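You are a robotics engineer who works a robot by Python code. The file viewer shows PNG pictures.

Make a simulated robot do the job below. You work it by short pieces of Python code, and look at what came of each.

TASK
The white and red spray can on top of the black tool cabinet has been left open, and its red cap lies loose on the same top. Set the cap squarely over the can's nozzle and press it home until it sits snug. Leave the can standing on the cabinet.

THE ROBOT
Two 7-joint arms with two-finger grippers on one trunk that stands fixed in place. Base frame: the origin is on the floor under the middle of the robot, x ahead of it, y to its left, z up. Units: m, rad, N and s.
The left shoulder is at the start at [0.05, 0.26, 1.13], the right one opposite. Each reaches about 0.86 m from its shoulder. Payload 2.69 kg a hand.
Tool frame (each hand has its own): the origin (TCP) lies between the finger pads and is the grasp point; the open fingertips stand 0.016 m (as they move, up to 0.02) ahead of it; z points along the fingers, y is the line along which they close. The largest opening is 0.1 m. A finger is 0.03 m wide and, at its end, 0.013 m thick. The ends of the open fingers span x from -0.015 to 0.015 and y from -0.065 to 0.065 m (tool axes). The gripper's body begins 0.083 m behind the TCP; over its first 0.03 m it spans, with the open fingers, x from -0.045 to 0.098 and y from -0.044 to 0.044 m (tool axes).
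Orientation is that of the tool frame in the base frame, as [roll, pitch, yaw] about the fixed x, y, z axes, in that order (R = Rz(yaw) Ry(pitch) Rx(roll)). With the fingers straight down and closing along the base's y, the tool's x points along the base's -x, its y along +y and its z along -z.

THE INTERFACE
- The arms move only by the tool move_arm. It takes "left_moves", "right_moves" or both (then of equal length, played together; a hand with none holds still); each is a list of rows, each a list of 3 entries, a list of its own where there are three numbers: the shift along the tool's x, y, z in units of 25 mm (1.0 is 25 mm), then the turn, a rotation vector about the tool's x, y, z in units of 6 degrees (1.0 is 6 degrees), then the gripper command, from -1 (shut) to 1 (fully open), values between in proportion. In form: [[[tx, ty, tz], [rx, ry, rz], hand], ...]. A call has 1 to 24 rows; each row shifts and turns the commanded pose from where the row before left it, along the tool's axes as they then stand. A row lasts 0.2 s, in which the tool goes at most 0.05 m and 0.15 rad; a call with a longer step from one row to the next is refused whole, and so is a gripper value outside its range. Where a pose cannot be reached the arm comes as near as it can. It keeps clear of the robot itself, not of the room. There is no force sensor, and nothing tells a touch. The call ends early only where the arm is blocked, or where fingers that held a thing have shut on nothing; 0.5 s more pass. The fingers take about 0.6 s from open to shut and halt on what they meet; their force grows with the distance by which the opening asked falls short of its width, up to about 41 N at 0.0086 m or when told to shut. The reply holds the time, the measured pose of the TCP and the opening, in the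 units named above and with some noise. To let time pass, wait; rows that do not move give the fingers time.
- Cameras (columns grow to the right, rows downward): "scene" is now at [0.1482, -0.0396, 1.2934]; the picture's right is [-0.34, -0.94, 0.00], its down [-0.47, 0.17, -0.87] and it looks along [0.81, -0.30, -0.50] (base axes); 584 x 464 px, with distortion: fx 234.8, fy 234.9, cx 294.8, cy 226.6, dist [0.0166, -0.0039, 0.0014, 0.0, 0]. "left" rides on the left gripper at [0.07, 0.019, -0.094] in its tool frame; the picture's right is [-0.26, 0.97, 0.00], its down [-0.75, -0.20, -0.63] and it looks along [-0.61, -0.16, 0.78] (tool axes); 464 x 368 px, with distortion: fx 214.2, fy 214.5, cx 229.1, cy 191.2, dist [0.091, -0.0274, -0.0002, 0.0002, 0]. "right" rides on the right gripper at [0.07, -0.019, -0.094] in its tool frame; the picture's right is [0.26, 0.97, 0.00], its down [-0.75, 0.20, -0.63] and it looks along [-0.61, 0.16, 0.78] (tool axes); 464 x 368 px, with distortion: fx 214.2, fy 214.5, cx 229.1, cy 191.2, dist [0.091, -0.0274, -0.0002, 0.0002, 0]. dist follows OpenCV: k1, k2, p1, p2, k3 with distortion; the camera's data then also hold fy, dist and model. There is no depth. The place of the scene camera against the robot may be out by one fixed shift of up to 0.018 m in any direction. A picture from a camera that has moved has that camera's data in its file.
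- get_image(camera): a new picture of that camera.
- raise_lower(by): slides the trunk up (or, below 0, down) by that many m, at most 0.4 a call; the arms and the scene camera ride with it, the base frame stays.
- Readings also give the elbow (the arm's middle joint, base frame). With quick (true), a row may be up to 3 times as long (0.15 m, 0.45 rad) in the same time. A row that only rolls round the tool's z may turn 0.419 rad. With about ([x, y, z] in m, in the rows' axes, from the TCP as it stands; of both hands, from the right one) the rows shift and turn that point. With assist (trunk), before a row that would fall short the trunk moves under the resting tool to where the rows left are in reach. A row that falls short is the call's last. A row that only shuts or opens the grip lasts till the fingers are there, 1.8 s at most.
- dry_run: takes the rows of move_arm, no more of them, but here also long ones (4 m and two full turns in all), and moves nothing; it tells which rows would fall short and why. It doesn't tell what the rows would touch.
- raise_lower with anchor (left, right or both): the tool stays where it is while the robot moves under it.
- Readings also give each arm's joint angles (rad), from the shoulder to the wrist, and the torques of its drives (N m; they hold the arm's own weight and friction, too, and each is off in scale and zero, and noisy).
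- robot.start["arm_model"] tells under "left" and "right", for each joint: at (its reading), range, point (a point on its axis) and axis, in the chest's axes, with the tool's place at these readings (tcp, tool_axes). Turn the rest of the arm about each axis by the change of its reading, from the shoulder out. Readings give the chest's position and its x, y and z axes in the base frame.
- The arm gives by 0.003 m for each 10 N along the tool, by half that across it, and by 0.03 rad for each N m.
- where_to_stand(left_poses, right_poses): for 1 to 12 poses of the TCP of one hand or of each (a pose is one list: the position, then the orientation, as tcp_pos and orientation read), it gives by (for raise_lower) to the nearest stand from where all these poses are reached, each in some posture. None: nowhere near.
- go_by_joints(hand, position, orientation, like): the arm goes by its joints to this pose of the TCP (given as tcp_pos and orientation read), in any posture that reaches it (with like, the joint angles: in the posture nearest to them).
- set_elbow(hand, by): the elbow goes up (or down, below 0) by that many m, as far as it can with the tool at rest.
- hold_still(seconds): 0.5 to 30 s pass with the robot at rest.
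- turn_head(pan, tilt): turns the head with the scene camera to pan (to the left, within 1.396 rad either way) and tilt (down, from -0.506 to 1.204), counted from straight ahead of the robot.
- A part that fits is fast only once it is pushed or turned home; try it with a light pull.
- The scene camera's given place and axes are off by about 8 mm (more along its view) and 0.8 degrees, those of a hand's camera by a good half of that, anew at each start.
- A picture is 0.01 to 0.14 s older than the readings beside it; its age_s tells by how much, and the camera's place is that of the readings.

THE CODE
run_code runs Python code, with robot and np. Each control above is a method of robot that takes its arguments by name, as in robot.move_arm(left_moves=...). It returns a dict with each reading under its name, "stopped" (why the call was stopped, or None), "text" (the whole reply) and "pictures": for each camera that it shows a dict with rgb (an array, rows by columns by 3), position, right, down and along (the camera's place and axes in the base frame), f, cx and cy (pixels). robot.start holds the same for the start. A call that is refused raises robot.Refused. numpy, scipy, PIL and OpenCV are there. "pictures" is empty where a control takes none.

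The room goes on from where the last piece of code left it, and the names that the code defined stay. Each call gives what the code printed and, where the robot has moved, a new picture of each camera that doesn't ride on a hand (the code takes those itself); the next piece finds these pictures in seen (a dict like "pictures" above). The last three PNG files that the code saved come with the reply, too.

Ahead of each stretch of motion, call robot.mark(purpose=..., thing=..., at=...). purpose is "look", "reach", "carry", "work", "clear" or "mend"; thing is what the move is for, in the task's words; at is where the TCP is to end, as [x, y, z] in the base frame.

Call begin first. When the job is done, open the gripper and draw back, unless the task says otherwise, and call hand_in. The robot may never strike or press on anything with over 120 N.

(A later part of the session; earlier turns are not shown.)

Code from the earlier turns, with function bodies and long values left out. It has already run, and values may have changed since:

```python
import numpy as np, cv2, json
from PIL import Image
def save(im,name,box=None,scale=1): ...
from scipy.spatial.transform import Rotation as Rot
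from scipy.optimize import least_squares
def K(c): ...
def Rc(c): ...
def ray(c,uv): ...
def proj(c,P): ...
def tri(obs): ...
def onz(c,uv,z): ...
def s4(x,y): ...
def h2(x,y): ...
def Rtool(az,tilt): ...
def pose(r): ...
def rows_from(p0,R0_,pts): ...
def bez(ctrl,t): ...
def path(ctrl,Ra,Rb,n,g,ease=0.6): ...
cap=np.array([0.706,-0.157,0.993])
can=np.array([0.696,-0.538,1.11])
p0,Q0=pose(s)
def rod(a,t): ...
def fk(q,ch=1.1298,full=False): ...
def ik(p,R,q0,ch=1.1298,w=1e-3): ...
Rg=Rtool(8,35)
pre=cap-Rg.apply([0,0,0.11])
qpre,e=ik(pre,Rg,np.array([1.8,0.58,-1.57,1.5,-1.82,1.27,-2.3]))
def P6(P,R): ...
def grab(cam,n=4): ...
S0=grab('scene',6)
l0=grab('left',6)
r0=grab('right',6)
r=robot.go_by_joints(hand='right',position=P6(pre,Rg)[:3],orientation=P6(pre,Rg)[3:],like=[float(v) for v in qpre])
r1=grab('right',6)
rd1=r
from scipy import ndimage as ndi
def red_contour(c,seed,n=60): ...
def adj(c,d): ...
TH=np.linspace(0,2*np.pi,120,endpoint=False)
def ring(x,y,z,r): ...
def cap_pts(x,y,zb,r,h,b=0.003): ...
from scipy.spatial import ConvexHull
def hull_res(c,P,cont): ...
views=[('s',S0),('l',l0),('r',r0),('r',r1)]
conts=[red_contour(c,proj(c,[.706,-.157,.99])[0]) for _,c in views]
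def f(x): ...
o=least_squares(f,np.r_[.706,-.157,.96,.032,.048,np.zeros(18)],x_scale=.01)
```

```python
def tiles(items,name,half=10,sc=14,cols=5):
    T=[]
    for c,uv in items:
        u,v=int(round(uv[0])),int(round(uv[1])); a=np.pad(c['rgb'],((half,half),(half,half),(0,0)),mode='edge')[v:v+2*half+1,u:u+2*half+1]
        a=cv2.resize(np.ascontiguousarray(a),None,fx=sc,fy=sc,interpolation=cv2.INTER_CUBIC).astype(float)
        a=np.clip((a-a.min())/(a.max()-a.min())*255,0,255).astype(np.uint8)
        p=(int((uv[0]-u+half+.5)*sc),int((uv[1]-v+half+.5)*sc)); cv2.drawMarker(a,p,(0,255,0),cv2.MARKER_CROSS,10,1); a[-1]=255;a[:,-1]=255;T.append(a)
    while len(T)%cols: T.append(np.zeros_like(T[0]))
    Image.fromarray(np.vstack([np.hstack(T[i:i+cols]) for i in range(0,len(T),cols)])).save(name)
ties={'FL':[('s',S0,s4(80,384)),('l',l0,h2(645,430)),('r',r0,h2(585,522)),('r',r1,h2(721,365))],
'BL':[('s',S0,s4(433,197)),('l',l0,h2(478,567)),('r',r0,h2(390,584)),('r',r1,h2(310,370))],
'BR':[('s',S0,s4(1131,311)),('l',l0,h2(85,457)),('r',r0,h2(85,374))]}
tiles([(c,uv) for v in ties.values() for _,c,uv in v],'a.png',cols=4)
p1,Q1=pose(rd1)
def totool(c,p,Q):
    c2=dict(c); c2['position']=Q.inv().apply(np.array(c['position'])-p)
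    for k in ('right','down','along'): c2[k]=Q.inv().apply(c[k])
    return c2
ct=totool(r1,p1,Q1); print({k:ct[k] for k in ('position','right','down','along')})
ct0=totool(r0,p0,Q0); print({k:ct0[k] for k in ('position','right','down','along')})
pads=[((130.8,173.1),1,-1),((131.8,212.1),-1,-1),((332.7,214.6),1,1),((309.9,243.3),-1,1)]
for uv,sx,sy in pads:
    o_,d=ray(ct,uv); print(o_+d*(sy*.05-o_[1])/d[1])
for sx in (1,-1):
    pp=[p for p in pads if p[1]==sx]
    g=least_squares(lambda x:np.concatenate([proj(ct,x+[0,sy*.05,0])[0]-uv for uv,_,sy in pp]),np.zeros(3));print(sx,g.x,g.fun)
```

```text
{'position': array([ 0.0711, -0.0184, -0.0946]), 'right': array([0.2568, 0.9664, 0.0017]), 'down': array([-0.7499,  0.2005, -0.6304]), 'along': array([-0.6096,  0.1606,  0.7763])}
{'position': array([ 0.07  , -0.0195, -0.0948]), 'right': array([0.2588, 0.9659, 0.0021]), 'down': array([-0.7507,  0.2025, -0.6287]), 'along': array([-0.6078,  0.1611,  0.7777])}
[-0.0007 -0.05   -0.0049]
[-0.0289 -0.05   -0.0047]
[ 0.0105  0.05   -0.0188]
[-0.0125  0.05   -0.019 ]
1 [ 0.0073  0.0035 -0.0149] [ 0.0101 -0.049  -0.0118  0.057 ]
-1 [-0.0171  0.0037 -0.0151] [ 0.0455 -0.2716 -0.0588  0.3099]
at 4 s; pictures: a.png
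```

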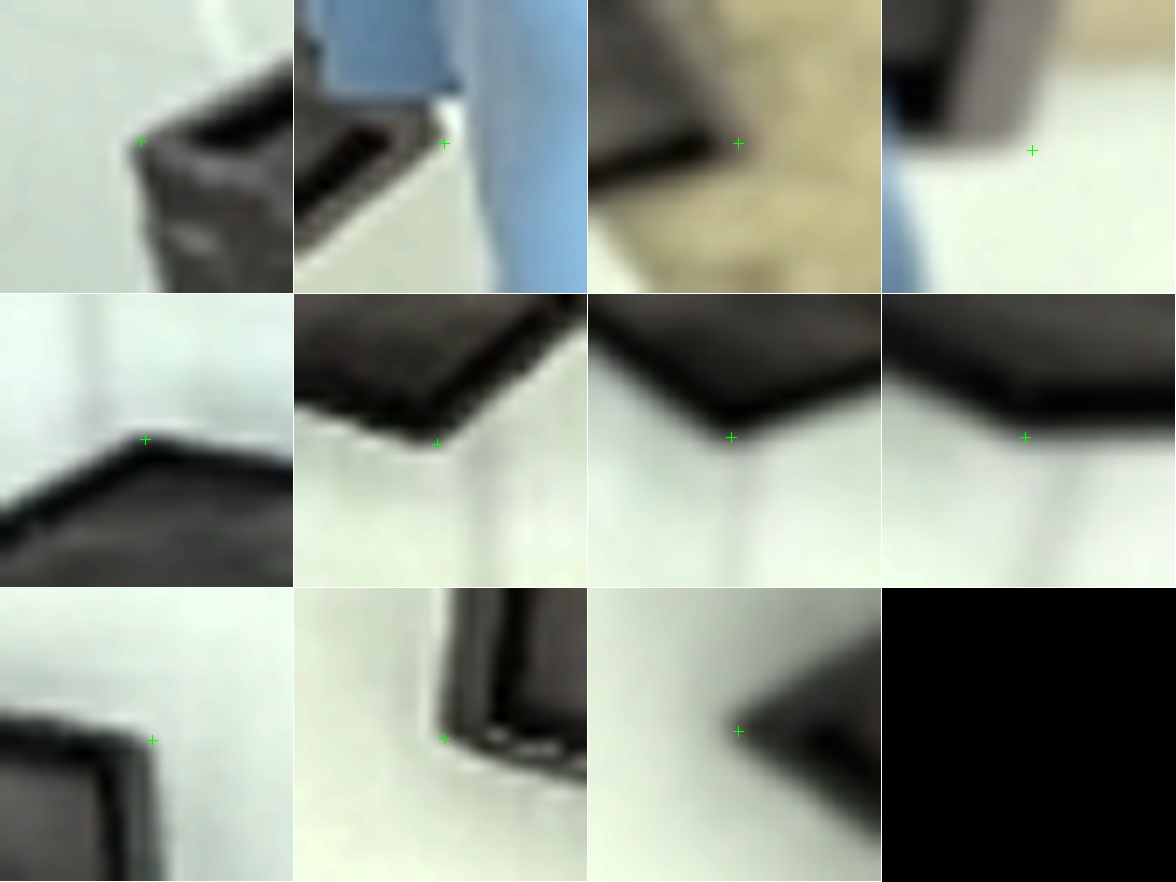

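```python
CT=dict(r1); CT.update(position=np.array([0.07,-0.0188,-0.0945]),right=np.array([0.2588,0.9659,0]),down=np.array([-0.7503,0.201,-0.6298]),along=np.array([-0.6084,0.163,0.7768]))
ties['FL'][3]=('r',r1,(h2(721,365)[0]-.7,h2(721,365)[1]+.3)); ties['FL'][0]=('s',S0,(s4(80,384)[0]-.7,s4(80,384)[1]+.3))
def cam2pose(c):
    R=Rc(c)@Rc(CT).T; return np.array(c['position'])-R@CT['position'],Rot.from_matrix(R)
print(cam2pose(r1)[0],cam2pose(r1)[1].as_euler('xyz'),pre,Rg.as_euler('xyz'),cam2pose(r0)[0],p0)
tn=list(ties); T0=np.concatenate([tri([(c,uv) for _,c,uv in ties[k]])[0] for k in tn])
def f(x):
    D={'s':x[5:11],'l':x[11:17],'r':x[17:23]}; B=dict(zip('slr',x[23:26])); w,zb=x[26:28]; T=x[28:].reshape(-1,3)
    res=[(hull_res(adj(c,D[k]),cap_pts(*x[:5]),ct)-B[k])/1.0 for (k,c),ct in zip(views,conts)]
    res+= [D['s']/np.r_[[.008]*3,[.01]*3],D['l']/np.r_[[.004]*3,[.006]*3],D['r']/np.r_[[.004]*3,[.006]*3],x[23:26]/.3]
    for P,k in zip(T,tn):
        for cam,c,uv in ties[k]: res.append((proj(adj(c,D[cam]),P)[0]-uv)/.5)
    res.append((T[:,2]-T[:,2].mean())/.0005)
    for uv,sx,sy in pads: res.append((proj(adj(CT,D['r']),np.array([sx*w,sy*.05,zb]))[0]-uv)/.7)
    return np.concatenate(res)
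o=least_squares(f,np.r_[.715,-.157,.96,.032,.045,np.zeros(21),.012,-.015,T0],x_scale=.01)
print(o.x[:5],o.x[5:23].reshape(3,6),o.x[23:28],o.x[28:].reshape(-1,3),np.round(o.fun[240:],1), np.sqrt(np.diag(np.linalg.inv(o.jac.T@o.jac)))[:5],sep='\n')
X1=o.x.copy(); D={'s':X1[5:11],'l':X1[11:17],'r':X1[17:23]}
print('nozzle',tri([(adj(S0,D['s']),(360+385.5/12-.5,150+125.5/12-.5)),(adj(l0,D['l']),(55+228.5/12-.5,215+808.5/12-.5))]))
```

```text
[ 0.6427 -0.166   1.0823] [ 3.1391  0.6122 -3.0045] [ 0.6435 -0.1658  1.0831] [-3.1416  0.6109 -3.002 ] [ 0.2329 -0.2961  1.3455] [ 0.233  -0.2952  1.3453]
[ 0.7104 -0.1613  0.954   0.0317  0.0443]
[[ 0.0016  0.0071 -0.0123 -0.0062  0.0052 -0.0068]
 [-0.001  -0.0048 -0.0008  0.0035 -0.0057 -0.0048]
 [-0.0017 -0.0075  0.0001  0.0091 -0.0009  0.0026]]
[ 0.0714 -0.0382  0.3675  0.0122 -0.0094]
[[ 0.7843  0.0935  0.9628]
 [ 1.0968 -0.2235  0.9627]
 [ 0.6338 -0.703   0.9627]]
[ 0.2  0.9 -1.5 -0.6  0.5 -0.7 -0.2 -1.2 -0.2  0.6 -0.9 -0.8 -0.4 -1.9
  0.   1.5 -0.1  0.4  0.2 -0.1  1.2  0.1  0.  -0.1 -1.   0.9  1.6 -0.4
 -0.6 -0.6 -0.  -0.4  0.4  0.2 -0.8 -0.2  0.4  0.5 -0.  -0.1  0.1  0.3
  0.3  0.2 -0.1 -0.1  0.1 -0.  -0.3 -0.5  0.3  0.  -0.   0.3]
[0.003  0.0008 0.003  0.0005 0.0008]
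nozzle (array([ 0.7044, -0.5582,  1.1113]), [array([-0.1,  0. ]), array([-0.1,  0. ])])
at 4 s; pictures: none, as the robot has not moved
```

```python
G=np.array([0.7104,-0.1613,0.984])
cur=[pre.copy(),Rg]
def go(pts,show=True,**kw):
    rows=rows_from(cur[0],cur[1],pts)
    r=robot.move_arm(right_moves=rows,**kw)
    cur[0],cur[1]=np.array(pts[-1][0]),pts[-1][1]
    p,Q=pose(r)
    if show: print('stopped',r['stopped'],'t',r['time_s'],'p',p,'err',p-cur[0],'rot',(Q*cur[1].inv()).as_rotvec(),'w',r['right_width'],'\n q',r['right_joint angles'],'tau',r['right_joint torques'],'chest',r['chest position'])
    return r
robot.mark(purpose='reach',thing='red cap',at=[float(v) for v in G])
rd2=go(path([cur[0],G],Rg,Rg,7,1))
r2=grab('right',6); save(r2,'r2.png',None,2)
l2=grab('left',4); save(l2,'l2.png',(150,130,330,290),5)
```

```text
stopped None t 6.1 p [ 0.7102 -0.1601  0.9832] err [-0.0002  0.0012 -0.0008] rot [0.002  0.0012 0.0015] w 0.1001 
 q [1.63, 0.464, -1.604, 1.25, -1.913, 1.103, -2.403] tau [14.98, 0.35, 5.0, 0.06, -0.36, -0.4, 0.06] chest [0.0, -0.0003, 1.1298]
at 6 s; pictures: scene, r2.png, l2.png
```

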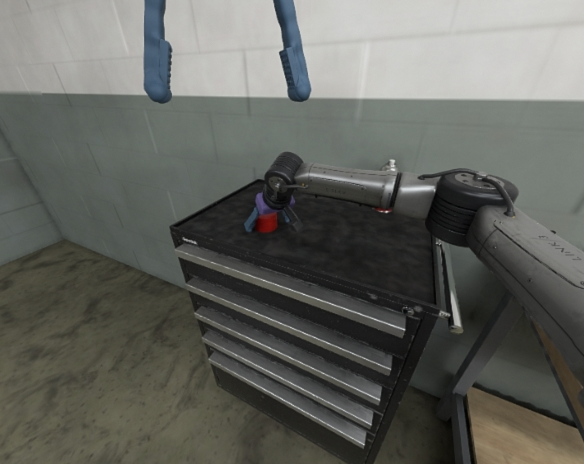

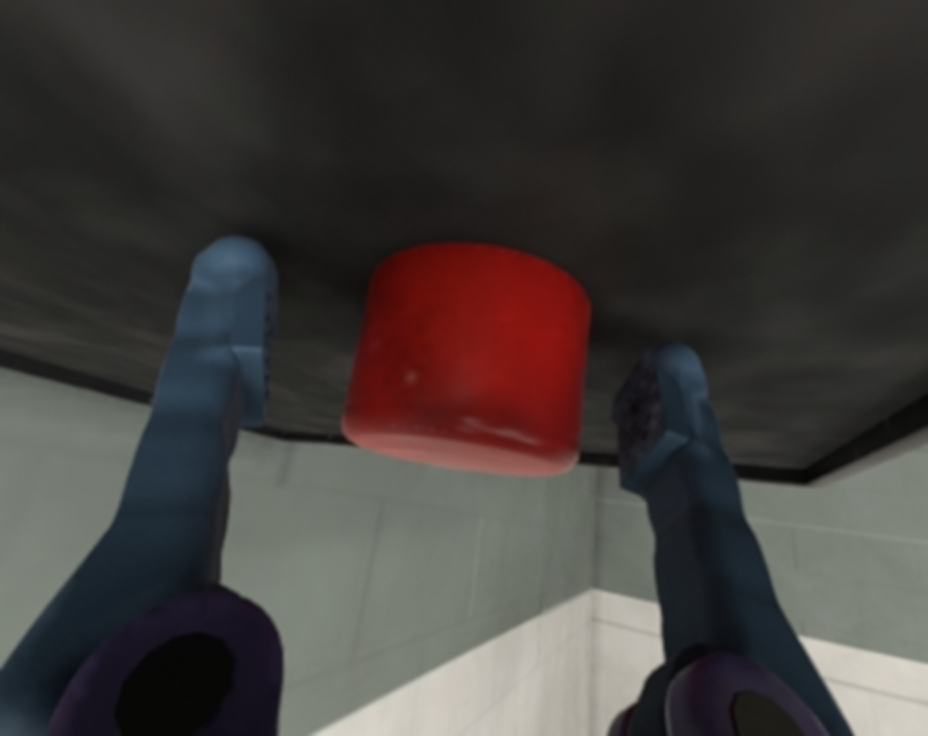

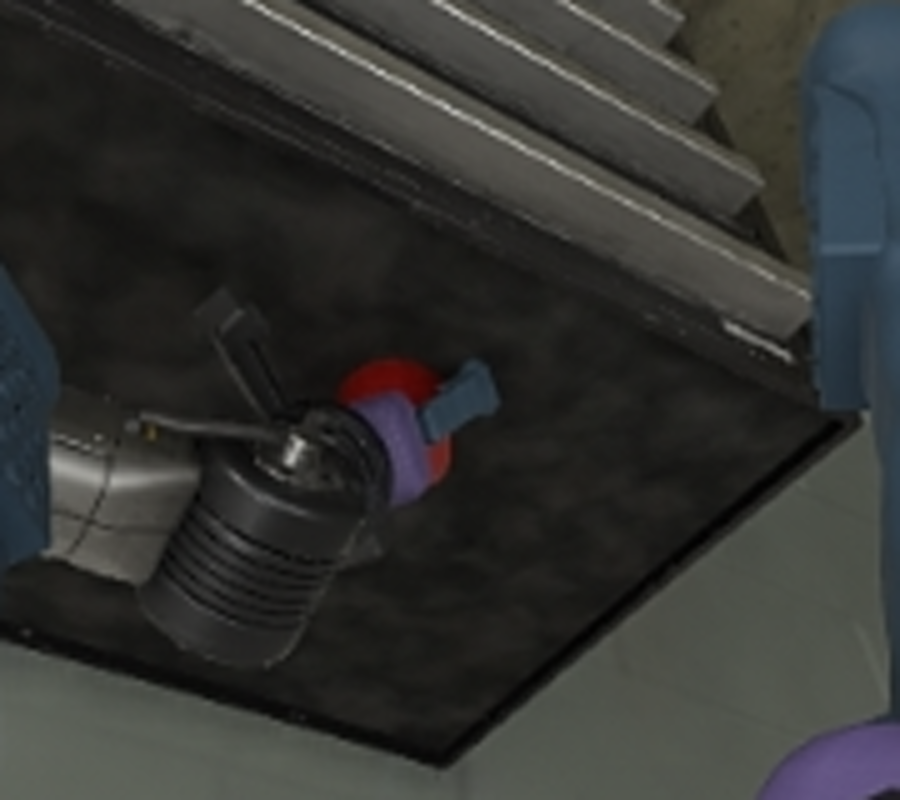

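```python
def red_contour2(c,seed,n=90):
    a=c['rgb'].astype(float); red=a[...,0]-0.5*(a[...,1]+a[...,2])
    lab,_=ndi.label(red>30); m=lab==lab[int(round(seed[1])),int(round(seed[0]))]; m=ndi.binary_fill_holes(m)
    cy,cx=ndi.center_of_mass(m); out=[]
    for th in np.linspace(0,2*np.pi,n,endpoint=False):
        d=np.array([np.cos(th),np.sin(th)]); rr=np.arange(0,200,.1)
        xy=np.array([cx,cy])+rr[:,None]*d
        mm=ndi.map_coordinates(m.astype(float),[xy[:,1],xy[:,0]],order=1); i=np.argmax(mm<.5)
        v=ndi.map_coordinates(red,[xy[:,1],xy[:,0]],order=1)
        lv=.5*(v[i-30]+v[i+25]); j=i-30+np.argmax(v[i-30:i+26]<lv); out.append(xy[j])
    return np.array(out)
views.append(('r',r2)); conts.append(red_contour2(r2,(235,175),60))
o=least_squares(f,X1,x_scale=.01)
print(o.x[:5],o.x[5:23].reshape(3,6),o.x[23:28],o.x[28:].reshape(-1,3),np.std(o.fun[:300].reshape(5,60),1), np.sqrt(np.diag(np.linalg.inv(o.jac.T@o.jac)))[:5],sep='\n')
X2=o.x.copy(); D={'s':X2[5:11],'l':X2[11:17],'r':X2[17:23]}
print(cam2pose(r2)[0])
```

```text
[ 0.7153 -0.1607  0.9492  0.0314  0.0446]
[[ 0.0012  0.0104 -0.0102 -0.004   0.0031 -0.0062]
 [-0.0006 -0.0058  0.0013  0.0015 -0.0032 -0.0044]
 [-0.0015 -0.0121  0.0049  0.002  -0.0025  0.0011]]
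[ 0.2057  0.1267  0.5755  0.0122 -0.0034]
[[ 0.7901  0.0959  0.9585]
 [ 1.1076 -0.2232  0.9585]
 [ 0.6378 -0.7042  0.9585]]
[0.132  0.1461 0.2157 0.2526 0.4679]
[0.0017 0.0004 0.0019 0.0002 0.0004]
[ 0.7103 -0.1613  0.9839]
at 6 s; pictures: none, as the robot has not moved
```

```python
# pad outline in nominal camera's tool coordinates (plane y=0.0536)
for q in [(305,185),(345,440),(163,670),(155,430),(128,375),(140,315),(180,255),(230,165),(280,125)]:
    o_,d=ray(CT,(290+(q[0]+.5)/8-.5,160+(q[1]+.5)/8-.5)); print(q,o_+d*(.0536-o_[1])/d[1])
c1=red_contour2(r1,(228,105)); c2=red_contour2(r2,(235,175))
p2,Q2=cam2pose(r2)
def g(x): return np.r_[hull_res(r1,cap_pts(*x[:6]),c1)-x[6],hull_res(r2,cap_pts(*x[:6]),c2)-x[6],x[6]*3]
o=least_squares(g,[.715,-.16,.955,.032,.045,.003,0],x_scale=.01);print(o.x,np.std(o.fun))
print('axis point at TCP height, nominal tool coords',Q2.inv().apply(np.r_[o.x[:2],p2[2]]-p2), 'top',Q2.inv().apply(np.r_[o.x[:2],o.x[2]+o.x[4]]-p2))
def overlay(c,Ps,name,box,sc=5,pts=None):
    a=cv2.resize(np.ascontiguousarray(c['rgb'][box[1]:box[3],box[0]:box[2]]),None,fx=sc,fy=sc,interpolation=cv2.INTER_CUBIC)
    for P in Ps:
        for u,v in proj(c,P): cv2.circle(a,(int((u-box[0]+.5)*sc),int((v-box[1]+.5)*sc)),1,(0,255,0),-1)
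    if pts is not None:
        for u,v in pts: cv2.circle(a,(int((u-box[0]+.5)*sc),int((v-box[1]+.5)*sc)),2,(0,255,255),-1)
    Image.fromarray(a).save(name)
overlay(r2,[cap_pts(*o.x[:6])],'a.png',(150,100,370,260),5,c2)
```

```text
(305, 185) [0.0135 0.0536 0.0035]
(345, 440) [ 0.0062  0.0536 -0.0145]
(163, 670) [-0.0179  0.0536 -0.0149]
(155, 430) [-0.0092  0.0536  0.0012]
(128, 375) [-0.0096  0.0536  0.0079]
(140, 315) [-0.0058  0.0536  0.011 ]
(180, 255) [0.0006 0.0536 0.011 ]
(230, 165) [0.0088 0.0536 0.0121]
(280, 125) [0.0143 0.0536 0.0098]
[ 0.714  -0.1572  0.9615  0.0316  0.0452  0.0047  0.7006] 0.36598049219972756
axis point at TCP height, nominal tool coords [-0.0034  0.0036  0.0024] top [-0.0165  0.0036 -0.0163]
at 6 s; pictures: a.png
```

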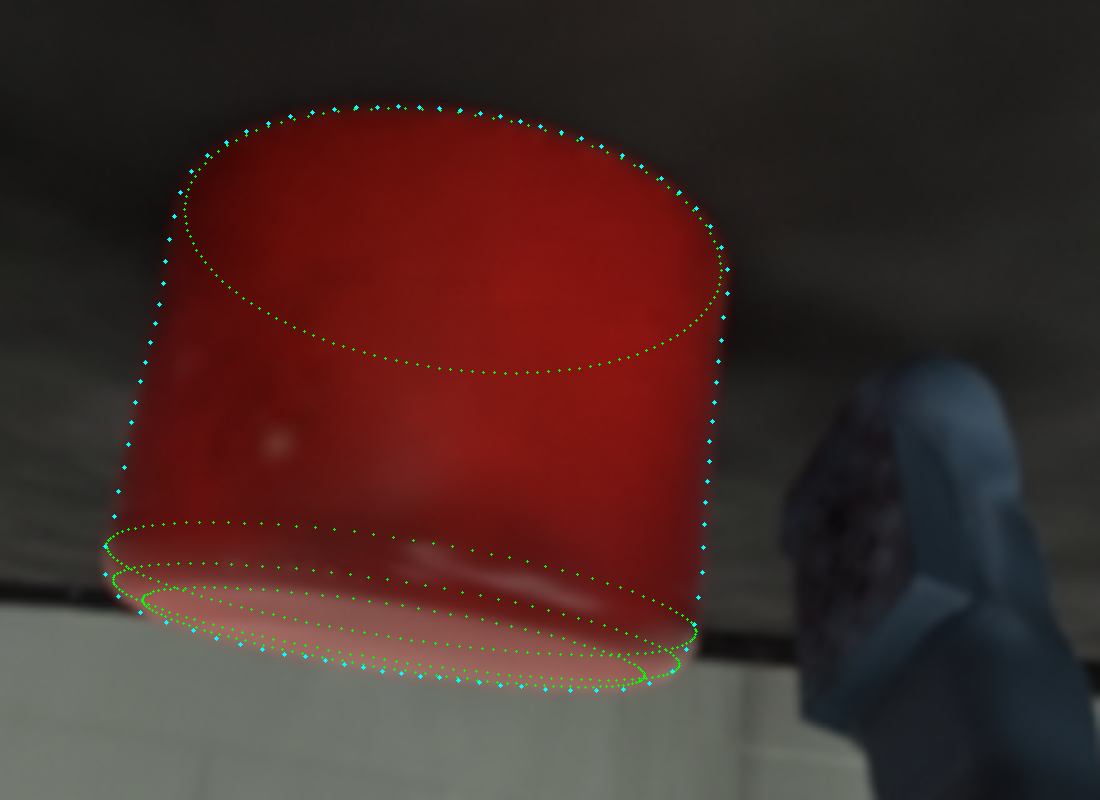

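```python
padsF=[((132.7,137.7),1,-1),((327.7,182.7),1,1)]
conts[3]=red_contour2(r1,(228,105),60);conts[2]=red_contour(r0,proj(r0,[.706,-.157,.99])[0])
def f(x):
    D={'s':x[6:12],'l':x[12:18],'r':x[18:24]}; B=x[24:28][[0,1,2,3,3]]; w,zb,hb,zf,hf=x[28:33]; T=x[33:42].reshape(-1,3); N=x[42:].reshape(3,6)
    def cam(k,c):
        for i,cc in enumerate((r0,r1,r2)):
            if c is cc: return adj(c,D[k]+N[i])
        return adj(c,D[k])
    res=[(hull_res(cam(k,c),cap_pts(*x[:6]),ct)-b)/1.2 for (k,c),ct,b in zip(views,conts,B)]
    res+= [D['s']/np.r_[[.008]*3,[.01]*3],D['l']/np.r_[[.003]*3,[.006]*3],D['r']/np.r_[[.003]*3,[.006]*3],x[24:28]/.4,(N/np.r_[[.0005]*3,[.0015]*3]).ravel()]
    for P,k in zip(T,tn):
        for cm,c,uv in ties[k]: res.append((proj(cam(cm,c),P)[0]-uv)/.5)
    res.append((T[:,2]-T[:,2].mean())/.0005)
    for uv,sx,sy in pads: res.append((proj(adj(CT,D['r']),np.array([sx*w,sy*hb,zb]))[0]-uv)/.7)
    for uv,sx,sy in padsF: res.append((proj(adj(CT,D['r']),np.array([sx*w,sy*hf,zf]))[0]-uv)/1.0)
    return np.concatenate(res)
o=least_squares(f,np.r_[.715,-.157,.96,.032,.045,.004,np.zeros(22),.012,-.02,.047,0,.05,T0,np.zeros(18)],x_scale=.01)
print(o.x[:6],o.x[6:24].reshape(3,6),o.x[24:33],o.x[33:42].reshape(-1,3),o.x[42:].reshape(3,6),np.std(o.fun[:300].reshape(5,60),1), np.sqrt(np.diag(np.linalg.inv(o.jac.T@o.jac)))[:6],sep='\n')
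X3=o.x.copy(); D={'s':X3[6:12],'l':X3[12:18],'r':X3[18:24]}
```

```text
[ 0.7181 -0.1577  0.9589  0.0321  0.0459  0.0052]
[[-0.002   0.003  -0.01   -0.001   0.0018 -0.0059]
 [ 0.002  -0.0004 -0.0012 -0.0024 -0.0018 -0.0046]
 [-0.0018 -0.001   0.0036  0.0031  0.0009  0.0016]]
[-0.0163 -0.1153  0.3023  0.2886  0.011  -0.0192  0.045   0.0083  0.0533]
[[ 0.7897  0.0969  0.97  ]
 [ 1.1055 -0.2193  0.9699]
 [ 0.6394 -0.6953  0.9698]]
[[-0.     -0.0001  0.      0.0007  0.0005  0.0001]
 [-0.0002  0.0002  0.0005 -0.0004 -0.0005 -0.0003]
 [ 0.0001 -0.0001 -0.0004 -0.      0.      0.    ]]
[0.1191 0.1481 0.1957 0.1147 0.3385]
[0.0024 0.0011 0.0027 0.0004 0.0008 0.0009]
at 6 s; pictures: none, as the robot has not moved
```

```python
G=np.array([0.7165,-0.1583,0.987])
robot.mark(purpose='reach',thing='red cap',at=[float(v) for v in G])
rd3=go([(G,Rg,0.7),(G,Rg,0.35),(G,Rg,-1)])
r3=grab('right',6); save(r3,'r3.png',None,2)
```

```text
stopped None t 7.9 p [ 0.7177 -0.1582  0.9871] err [0.0012 0.0001 0.0001] rot [0.0028 0.0013 0.001 ] w 0.0658 
 q [1.634, 0.44, -1.599, 1.206, -1.901, 1.105, -2.426] tau [15.1, 0.12, 4.94, -0.23, -0.3, -0.35, 0.0] chest [-0.0001, -0.0002, 1.1298]
at 8 s; pictures: scene, r3.png
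```

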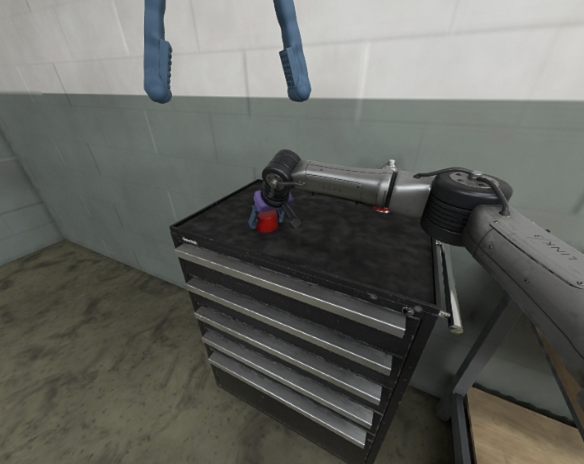

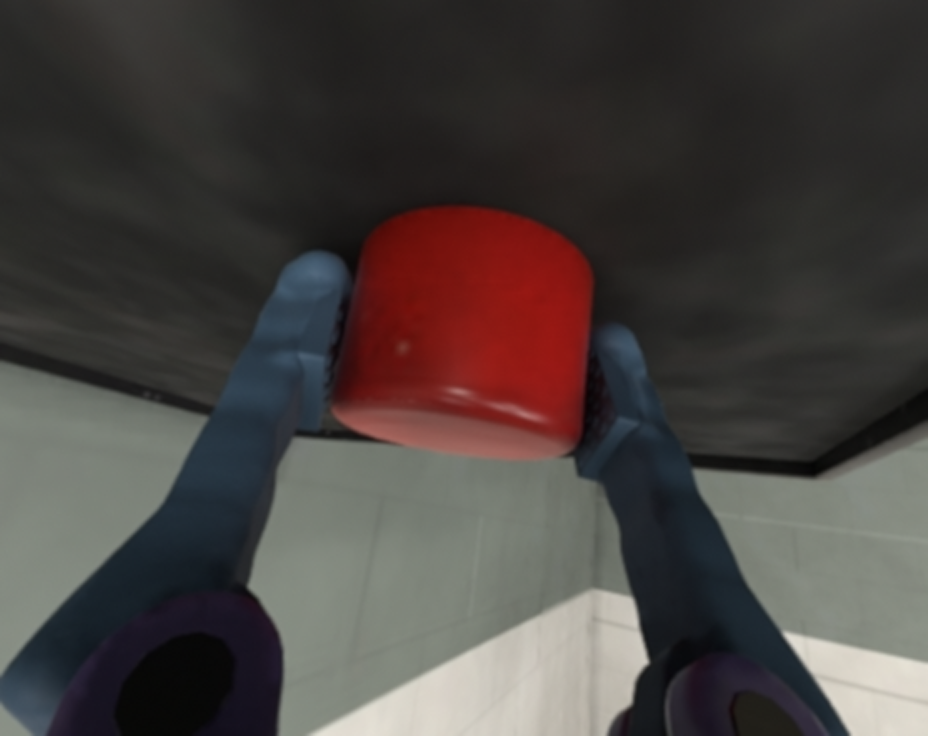

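```python
CAPM=cap_pts(0,0,0,*X3[3:6])
def cap_world(x): return Rot.from_rotvec([x[3],x[4],0]).apply(CAPM)+x[:3]
def fit_cap(c,seed=(232,165),x0=None,name=None):
    ca=adj(c,D['r']); ct=red_contour2(c,seed); p,Q=cam2pose(c)
    o=least_squares(lambda x:hull_res(ca,cap_world(x),ct)-.3,np.r_[p-[0,0,.028],0,0] if x0 is None else x0,x_scale=.01,loss='soft_l1',f_scale=.5)
    ax=Rot.from_rotvec([o.x[3],o.x[4],0]).apply([0,0,1])
    print('cap rim centre',o.x[:3],'tilt deg',np.degrees(o.x[3:]),'rms',np.std(o.fun),'| in tool',Q.inv().apply(o.x[:3]-p),Q.inv().apply(ax))
    if name: overlay(ca,[cap_world(o.x)],name,(130,70,350,260),5,ct)
    return Q.inv().apply(o.x[:3]-p),Q.inv().apply(ax)
fit_cap(r2); h3=fit_cap(r3,name='a.png')
print('nozzle',tri([(adj(S0,D['s']),(360+385.5/12-.5,150+125.5/12-.5)),(adj(l0,D['l']),(55+228.5/12-.5,215+808.5/12-.5))]))
```

```text
cap rim centre [ 0.7184 -0.1578  0.9589] tilt deg [-0.1576  0.3752] rms 0.37539123525065965 | in tool [0.0074 0.0024 0.0253] [-0.5793  0.004  -0.8151]
cap rim centre [ 0.7174 -0.1577  0.9595] tilt deg [-0.4748  0.1593] rms 0.8736487038257086 | in tool [ 0.0151 -0.0008  0.0245] [-0.5761  0.0104 -0.8173]
nozzle (array([ 0.7097, -0.5529,  1.1173]), [array([-0.,  0.]), array([-0.1,  0. ])])
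at 8 s; pictures: a.png
```

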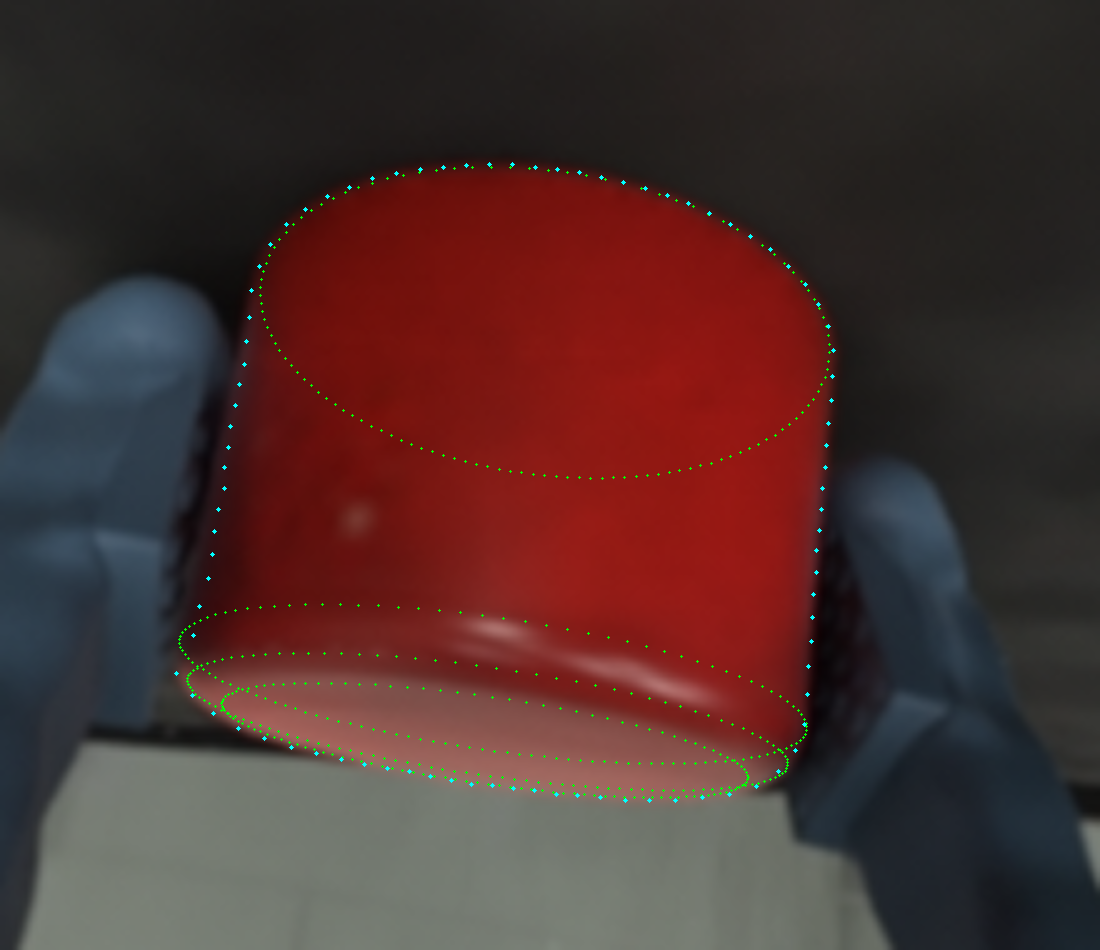

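```python
Rk=Rtool(-22,35)
W1=np.array([0.702,-0.495,1.170])
pts=path([G,G+[-0.015,-0.01,0.15],[0.69,-0.35,1.18],W1],Rg,Rk,15,-1)
rows=rows_from(cur[0],cur[1],pts+[(np.array([.71,-.553,1.16]),Rk,-1),(np.array([.71,-.553,1.10]),Rk,-1)])
print([round(np.linalg.norm(r[0])*25) for r in rows])
print(robot.dry_run(right_moves=rows)['text'])
q=np.array(rd3['right_joint angles'])
for P in (W1,[.71,-.553,1.16],[.71,-.553,1.10]):
    q,e=ik(np.array(P),Rk,q);print(q,e)
```

```text
[15, 20, 24, 27, 30, 33, 35, 37, 37, 37, 35, 32, 27, 22, 15, 59, 60]
every row is in reach
[ 1.9243  0.7204 -1.54    0.8198 -1.8327  1.3982 -2.6803] 4.843933767599908e-06
[ 1.9017  0.6733 -1.5211  0.5519 -1.804   1.3319 -2.8966] 7.077386914303949e-06
[ 1.8025  0.778  -1.5345  0.7423 -1.8128  1.2508 -2.788 ] 3.752106565561029e-06
at 8 s; pictures: scene
```

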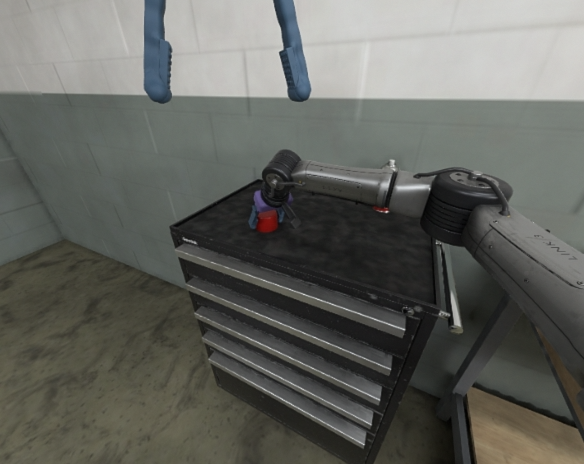

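```python
robot.mark(purpose='carry',thing='red cap',at=[0.71,-0.553,1.11])
rd4=go(pts)
r4=grab('right',8); save(r4,'r4.png',None,2)
h4=fit_cap(r4)
l4=grab('left',6); S4=grab('scene',6)
save(l4,'l4.png',(20,190,180,330),6); save(S4,'s4.png',(320,90,460,230),6)
```

```text
stopped None t 11.3 p [ 0.7008 -0.4948  1.1684] err [-0.0012  0.0002 -0.0016] rot [0.0027 0.0031 0.0033] w 0.0658 
 q [1.92, 0.721, -1.529, 0.819, -1.836, 1.403, -2.686] tau [13.68, -2.32, 3.35, 0.54, -0.26, -0.49, 0.06] chest [-0.0001, -0.0003, 1.1298]
cap rim centre [ 0.7026 -0.4972  1.1394] tilt deg [-0.4822  0.6819] rms 1.4748181398138294 | in tool [ 0.0149 -0.001   0.0247] [-0.5765  0.0142 -0.817 ]
at 11 s; pictures: scene, r4.png, l4.png, s4.png
```

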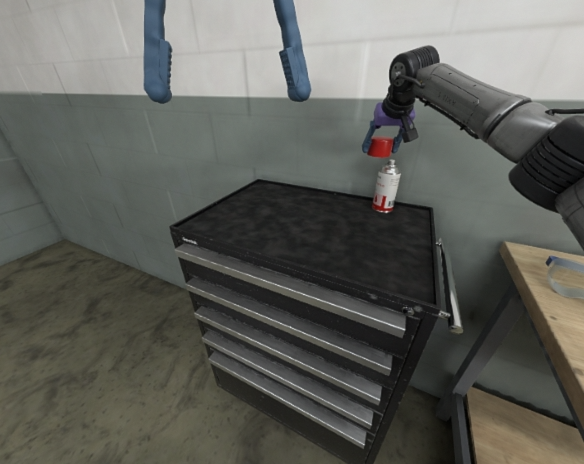

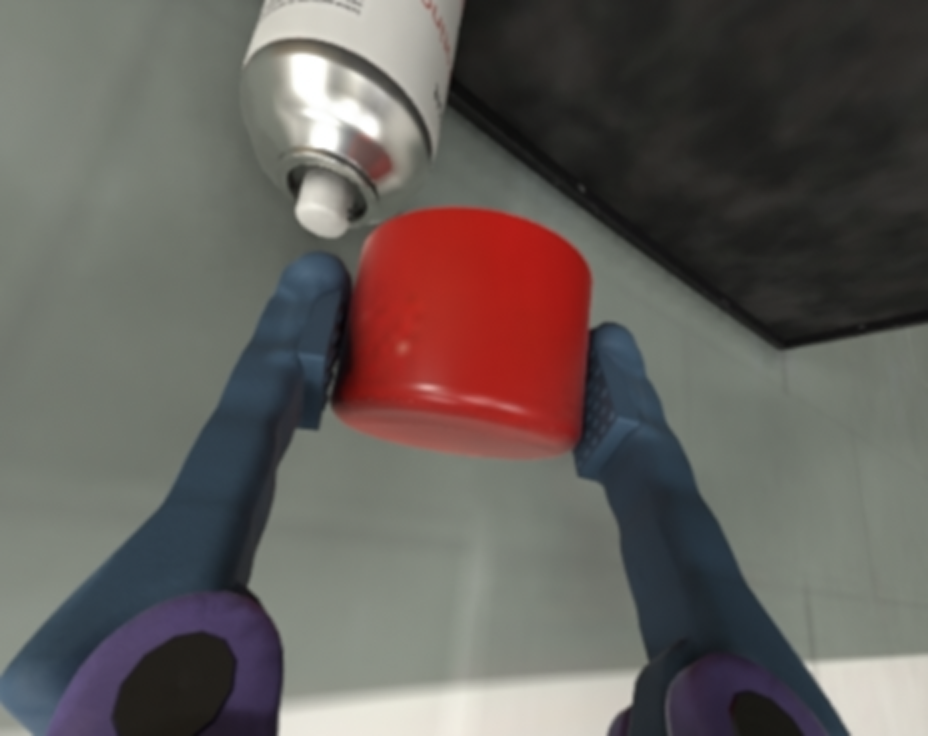

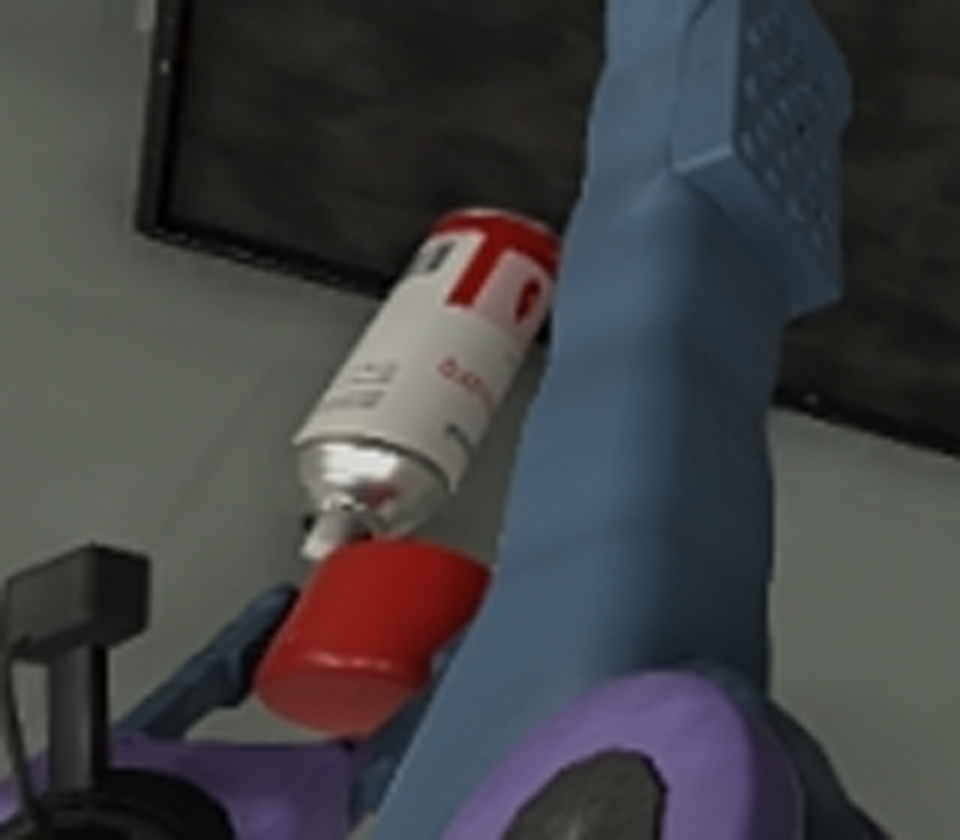

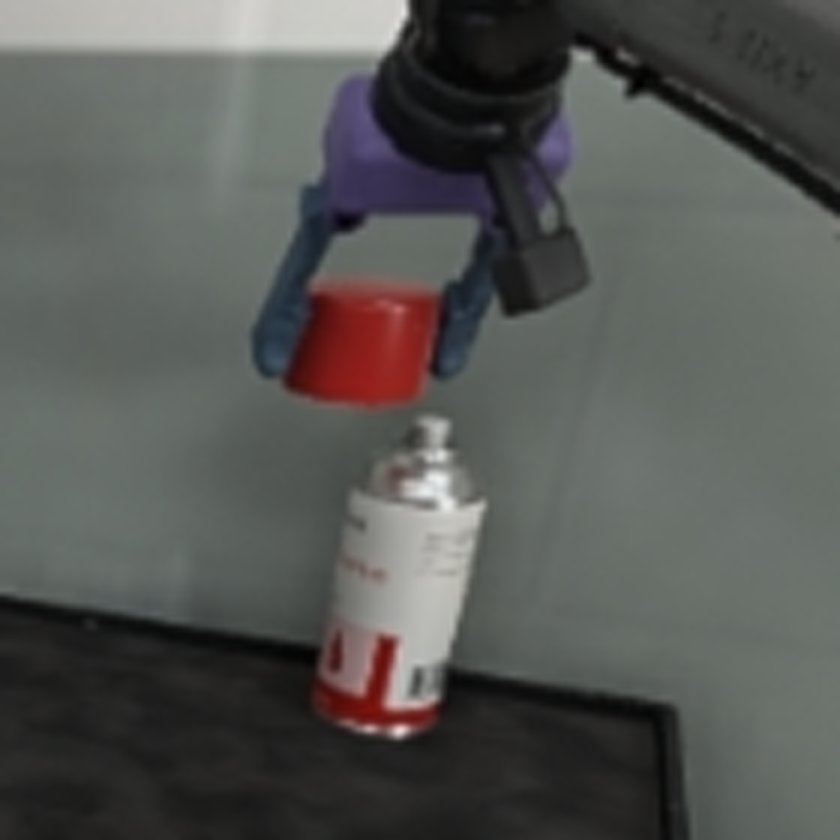

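```python
save(r4,'a.png',(110,0,250,130),8)
def px(box,sc,x,y): return (box[0]+(x+.5)/sc-.5,box[1]+(y+.5)/sc-.5)
nz=[(adj(S0,D['s']),px((360,150),12,385,125)),(adj(l0,D['l']),px((55,215),12,228,808)),(adj(r4,D['r']),h2(321,220))]
print(tri(nz),tri(nz[1:]),tri([nz[0],nz[2]]))
print(cam2pose(r4)[0],(cam2pose(r4)[1]*Rk.inv()).as_rotvec())
print(l4['position'],l0['position'],S4['position'],S0['position'])
```

```text
(array([ 0.7082, -0.5527,  1.117 ]), [array([0.2, 0.3]), array([-0.3, -0.4]), array([2.1, 3.4])]) (array([ 0.7108, -0.5557,  1.1144]), [array([-0.1, -0.7]), array([0.6, 2.7])]) (array([ 0.7052, -0.5509,  1.118 ]), [array([0.5, 0.2]), array([2. , 1.7])])
[ 0.7012 -0.4957  1.1682] [0.0034 0.0033 0.0021]
[ 0.3003 -0.0448  1.405 ] [ 0.3003 -0.0446  1.405 ] [ 0.1482 -0.0398  1.2934] [ 0.1482 -0.0396  1.2934]
at 11 s; pictures: a.png
```

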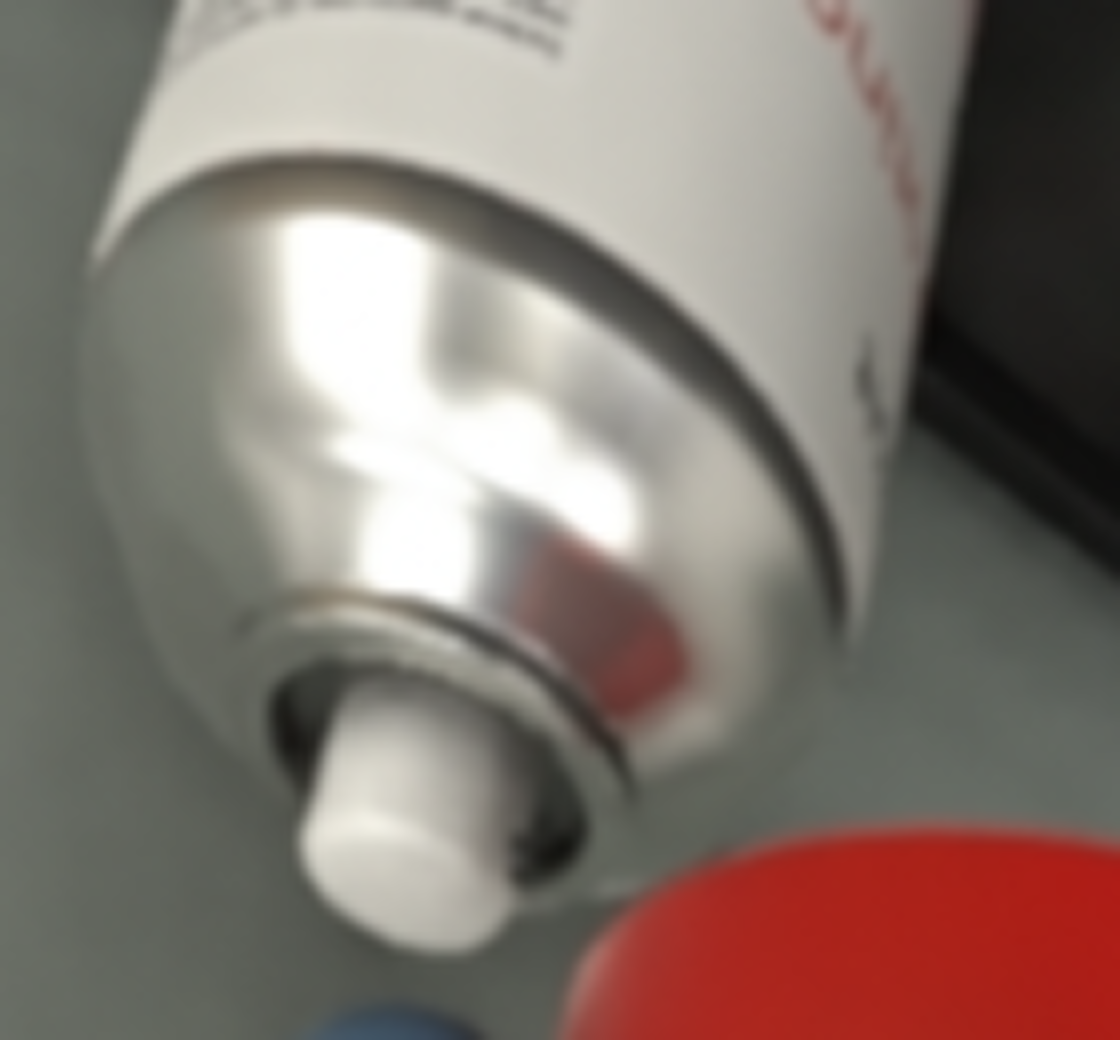

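```python
def refine_edge(c,pl,n,w=2.5):
    pl=np.array(pl,float); sgm=np.r_[0,np.cumsum(np.linalg.norm(np.diff(pl,axis=0),axis=1))]
    from scipy.interpolate import interp1d
    F=interp1d(sgm,pl,axis=0,kind='quadratic' if len(pl)>2 else 'linear',fill_value='extrapolate')
    g=c['rgb'].astype(float)[...,1]; out=[]
    for t in np.linspace(0,sgm[-1],n):
        p=F(t); d=F(t+.5)-F(t-.5); d/=np.linalg.norm(d); nn=np.array([-d[1],d[0]]); rr=np.arange(-w,w+.01,.05)
        v=np.mean([ndi.map_coordinates(g,(p+k*d+rr[:,None]*nn).T[::-1],order=3,mode='nearest') for k in (-1,0,1)],0)
        gr=np.abs(np.gradient(v)); wt=np.clip(gr-.6*gr.max(),0,None); out.append(p+nn*(wt@rr)/wt.sum())
    return np.array(out)
def ring_res(c,x,y,z,r,pts):
    return hull_res(c,ring(x,y,z,r),pts)
def side_res(c,x,y,r,pts):
    out=[]
    for uv in pts:
        o_,d=ray(c,uv); v=np.array([x,y])-o_[:2]; h=np.linalg.norm(d[:2]); dist=abs(v[0]*d[1]-v[1]*d[0])/h
        out.append((dist-r)/(np.linalg.norm(v)/h)*c['f'])
    return np.array(out)
B=lambda L:[px((110,0),8,*q) for q in L]
E4=dict(c=r4,ring=refine_edge(r4,B([(125,228),(200,172),(320,150),(450,172),(600,250),(720,352),(800,468),(843,580)]),24,1.8),
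        side=np.vstack([refine_edge(r4,B([(165,35),(105,215)]),8),refine_edge(r4,B([(975,25),(915,380)]),8)]),
        noz=refine_edge(r4,B([(303,860),(335,910),(390,942),(450,953),(500,925)]),10,2),nozc=px((110,0),8,406,888))
def canfit(Es,Rprior=None):
    def g(x):
        res=[]
        for E in Es:
            ca=adj(E['c'],D['r'])
            res+=[ring_res(ca,x[0],x[1],x[2],x[3],E['ring']),side_res(ca,x[0],x[1],x[3],E['side'])]
            if 'noz' in E: res+=[ring_res(ca,x[0],x[1],x[4],x[5],E['noz'])*.5,(proj(ca,np.r_[x[:2],x[4]])[0]-E['nozc'])*.5]
        if Rprior: res.append([(x[3]-Rprior)/1e-5])
        return np.concatenate(res)
    o=least_squares(g,[.708,-.553,1.075,.032,1.117,.007],x_scale=.01); print(o.x,np.std(o.fun)); return o.x
for Rp in (.031,.032,.033): xc=canfit([E4],Rp); print('   ',proj(adj(S0,D['s']),np.r_[xc[:2],xc[4]])-nz[0][1],proj(adj(l0,D['l']),np.r_[xc[:2],xc[4]])-nz[1][1])
xc=canfit([E4],.032)
overlay(adj(r4,D['r']),[ring(*xc[:4]),ring(xc[0],xc[1],xc[4],xc[5])],'a.png',(110,0,250,130),7,np.vstack([E4['ring'],E4['side'],E4['noz']]))
cw=cap_world([.7026,-.4972,1.1394,0,0])
overlay(adj(l4,D['l']),[ring(*xc[:4]),ring(xc[0],xc[1],xc[4],xc[5]),ring(xc[0],xc[1],.959,xc[3]),cw],'b.png',(20,190,180,330),6)
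overlay(adj(S4,D['s']),[ring(*xc[:4]),ring(xc[0],xc[1],xc[4],xc[5]),ring(xc[0],xc[1],.959,xc[3]),cw],'c.png',(340,120,440,220),9)
```

```text
[ 0.7001 -0.5491  1.0891  0.031   1.1214  0.0075] 0.17757163856901442
    [[ 1.4085 -0.4865]] [[-2.4312 -0.5104]]
[ 0.7036 -0.5516  1.0854  0.032   1.1187  0.0078] 0.17757163866487333
    [[1.0883 0.0773]] [[-1.6697 -0.725 ]]
[ 0.707  -0.554   1.0817  0.033   1.116   0.008 ] 0.1775716383329092
    [[0.7724 0.6334]] [[-0.9211 -0.9361]]
[ 0.7036 -0.5516  1.0854  0.032   1.1187  0.0078] 0.17757163866487333
at 11 s; pictures: a.png, b.png, c.png
```

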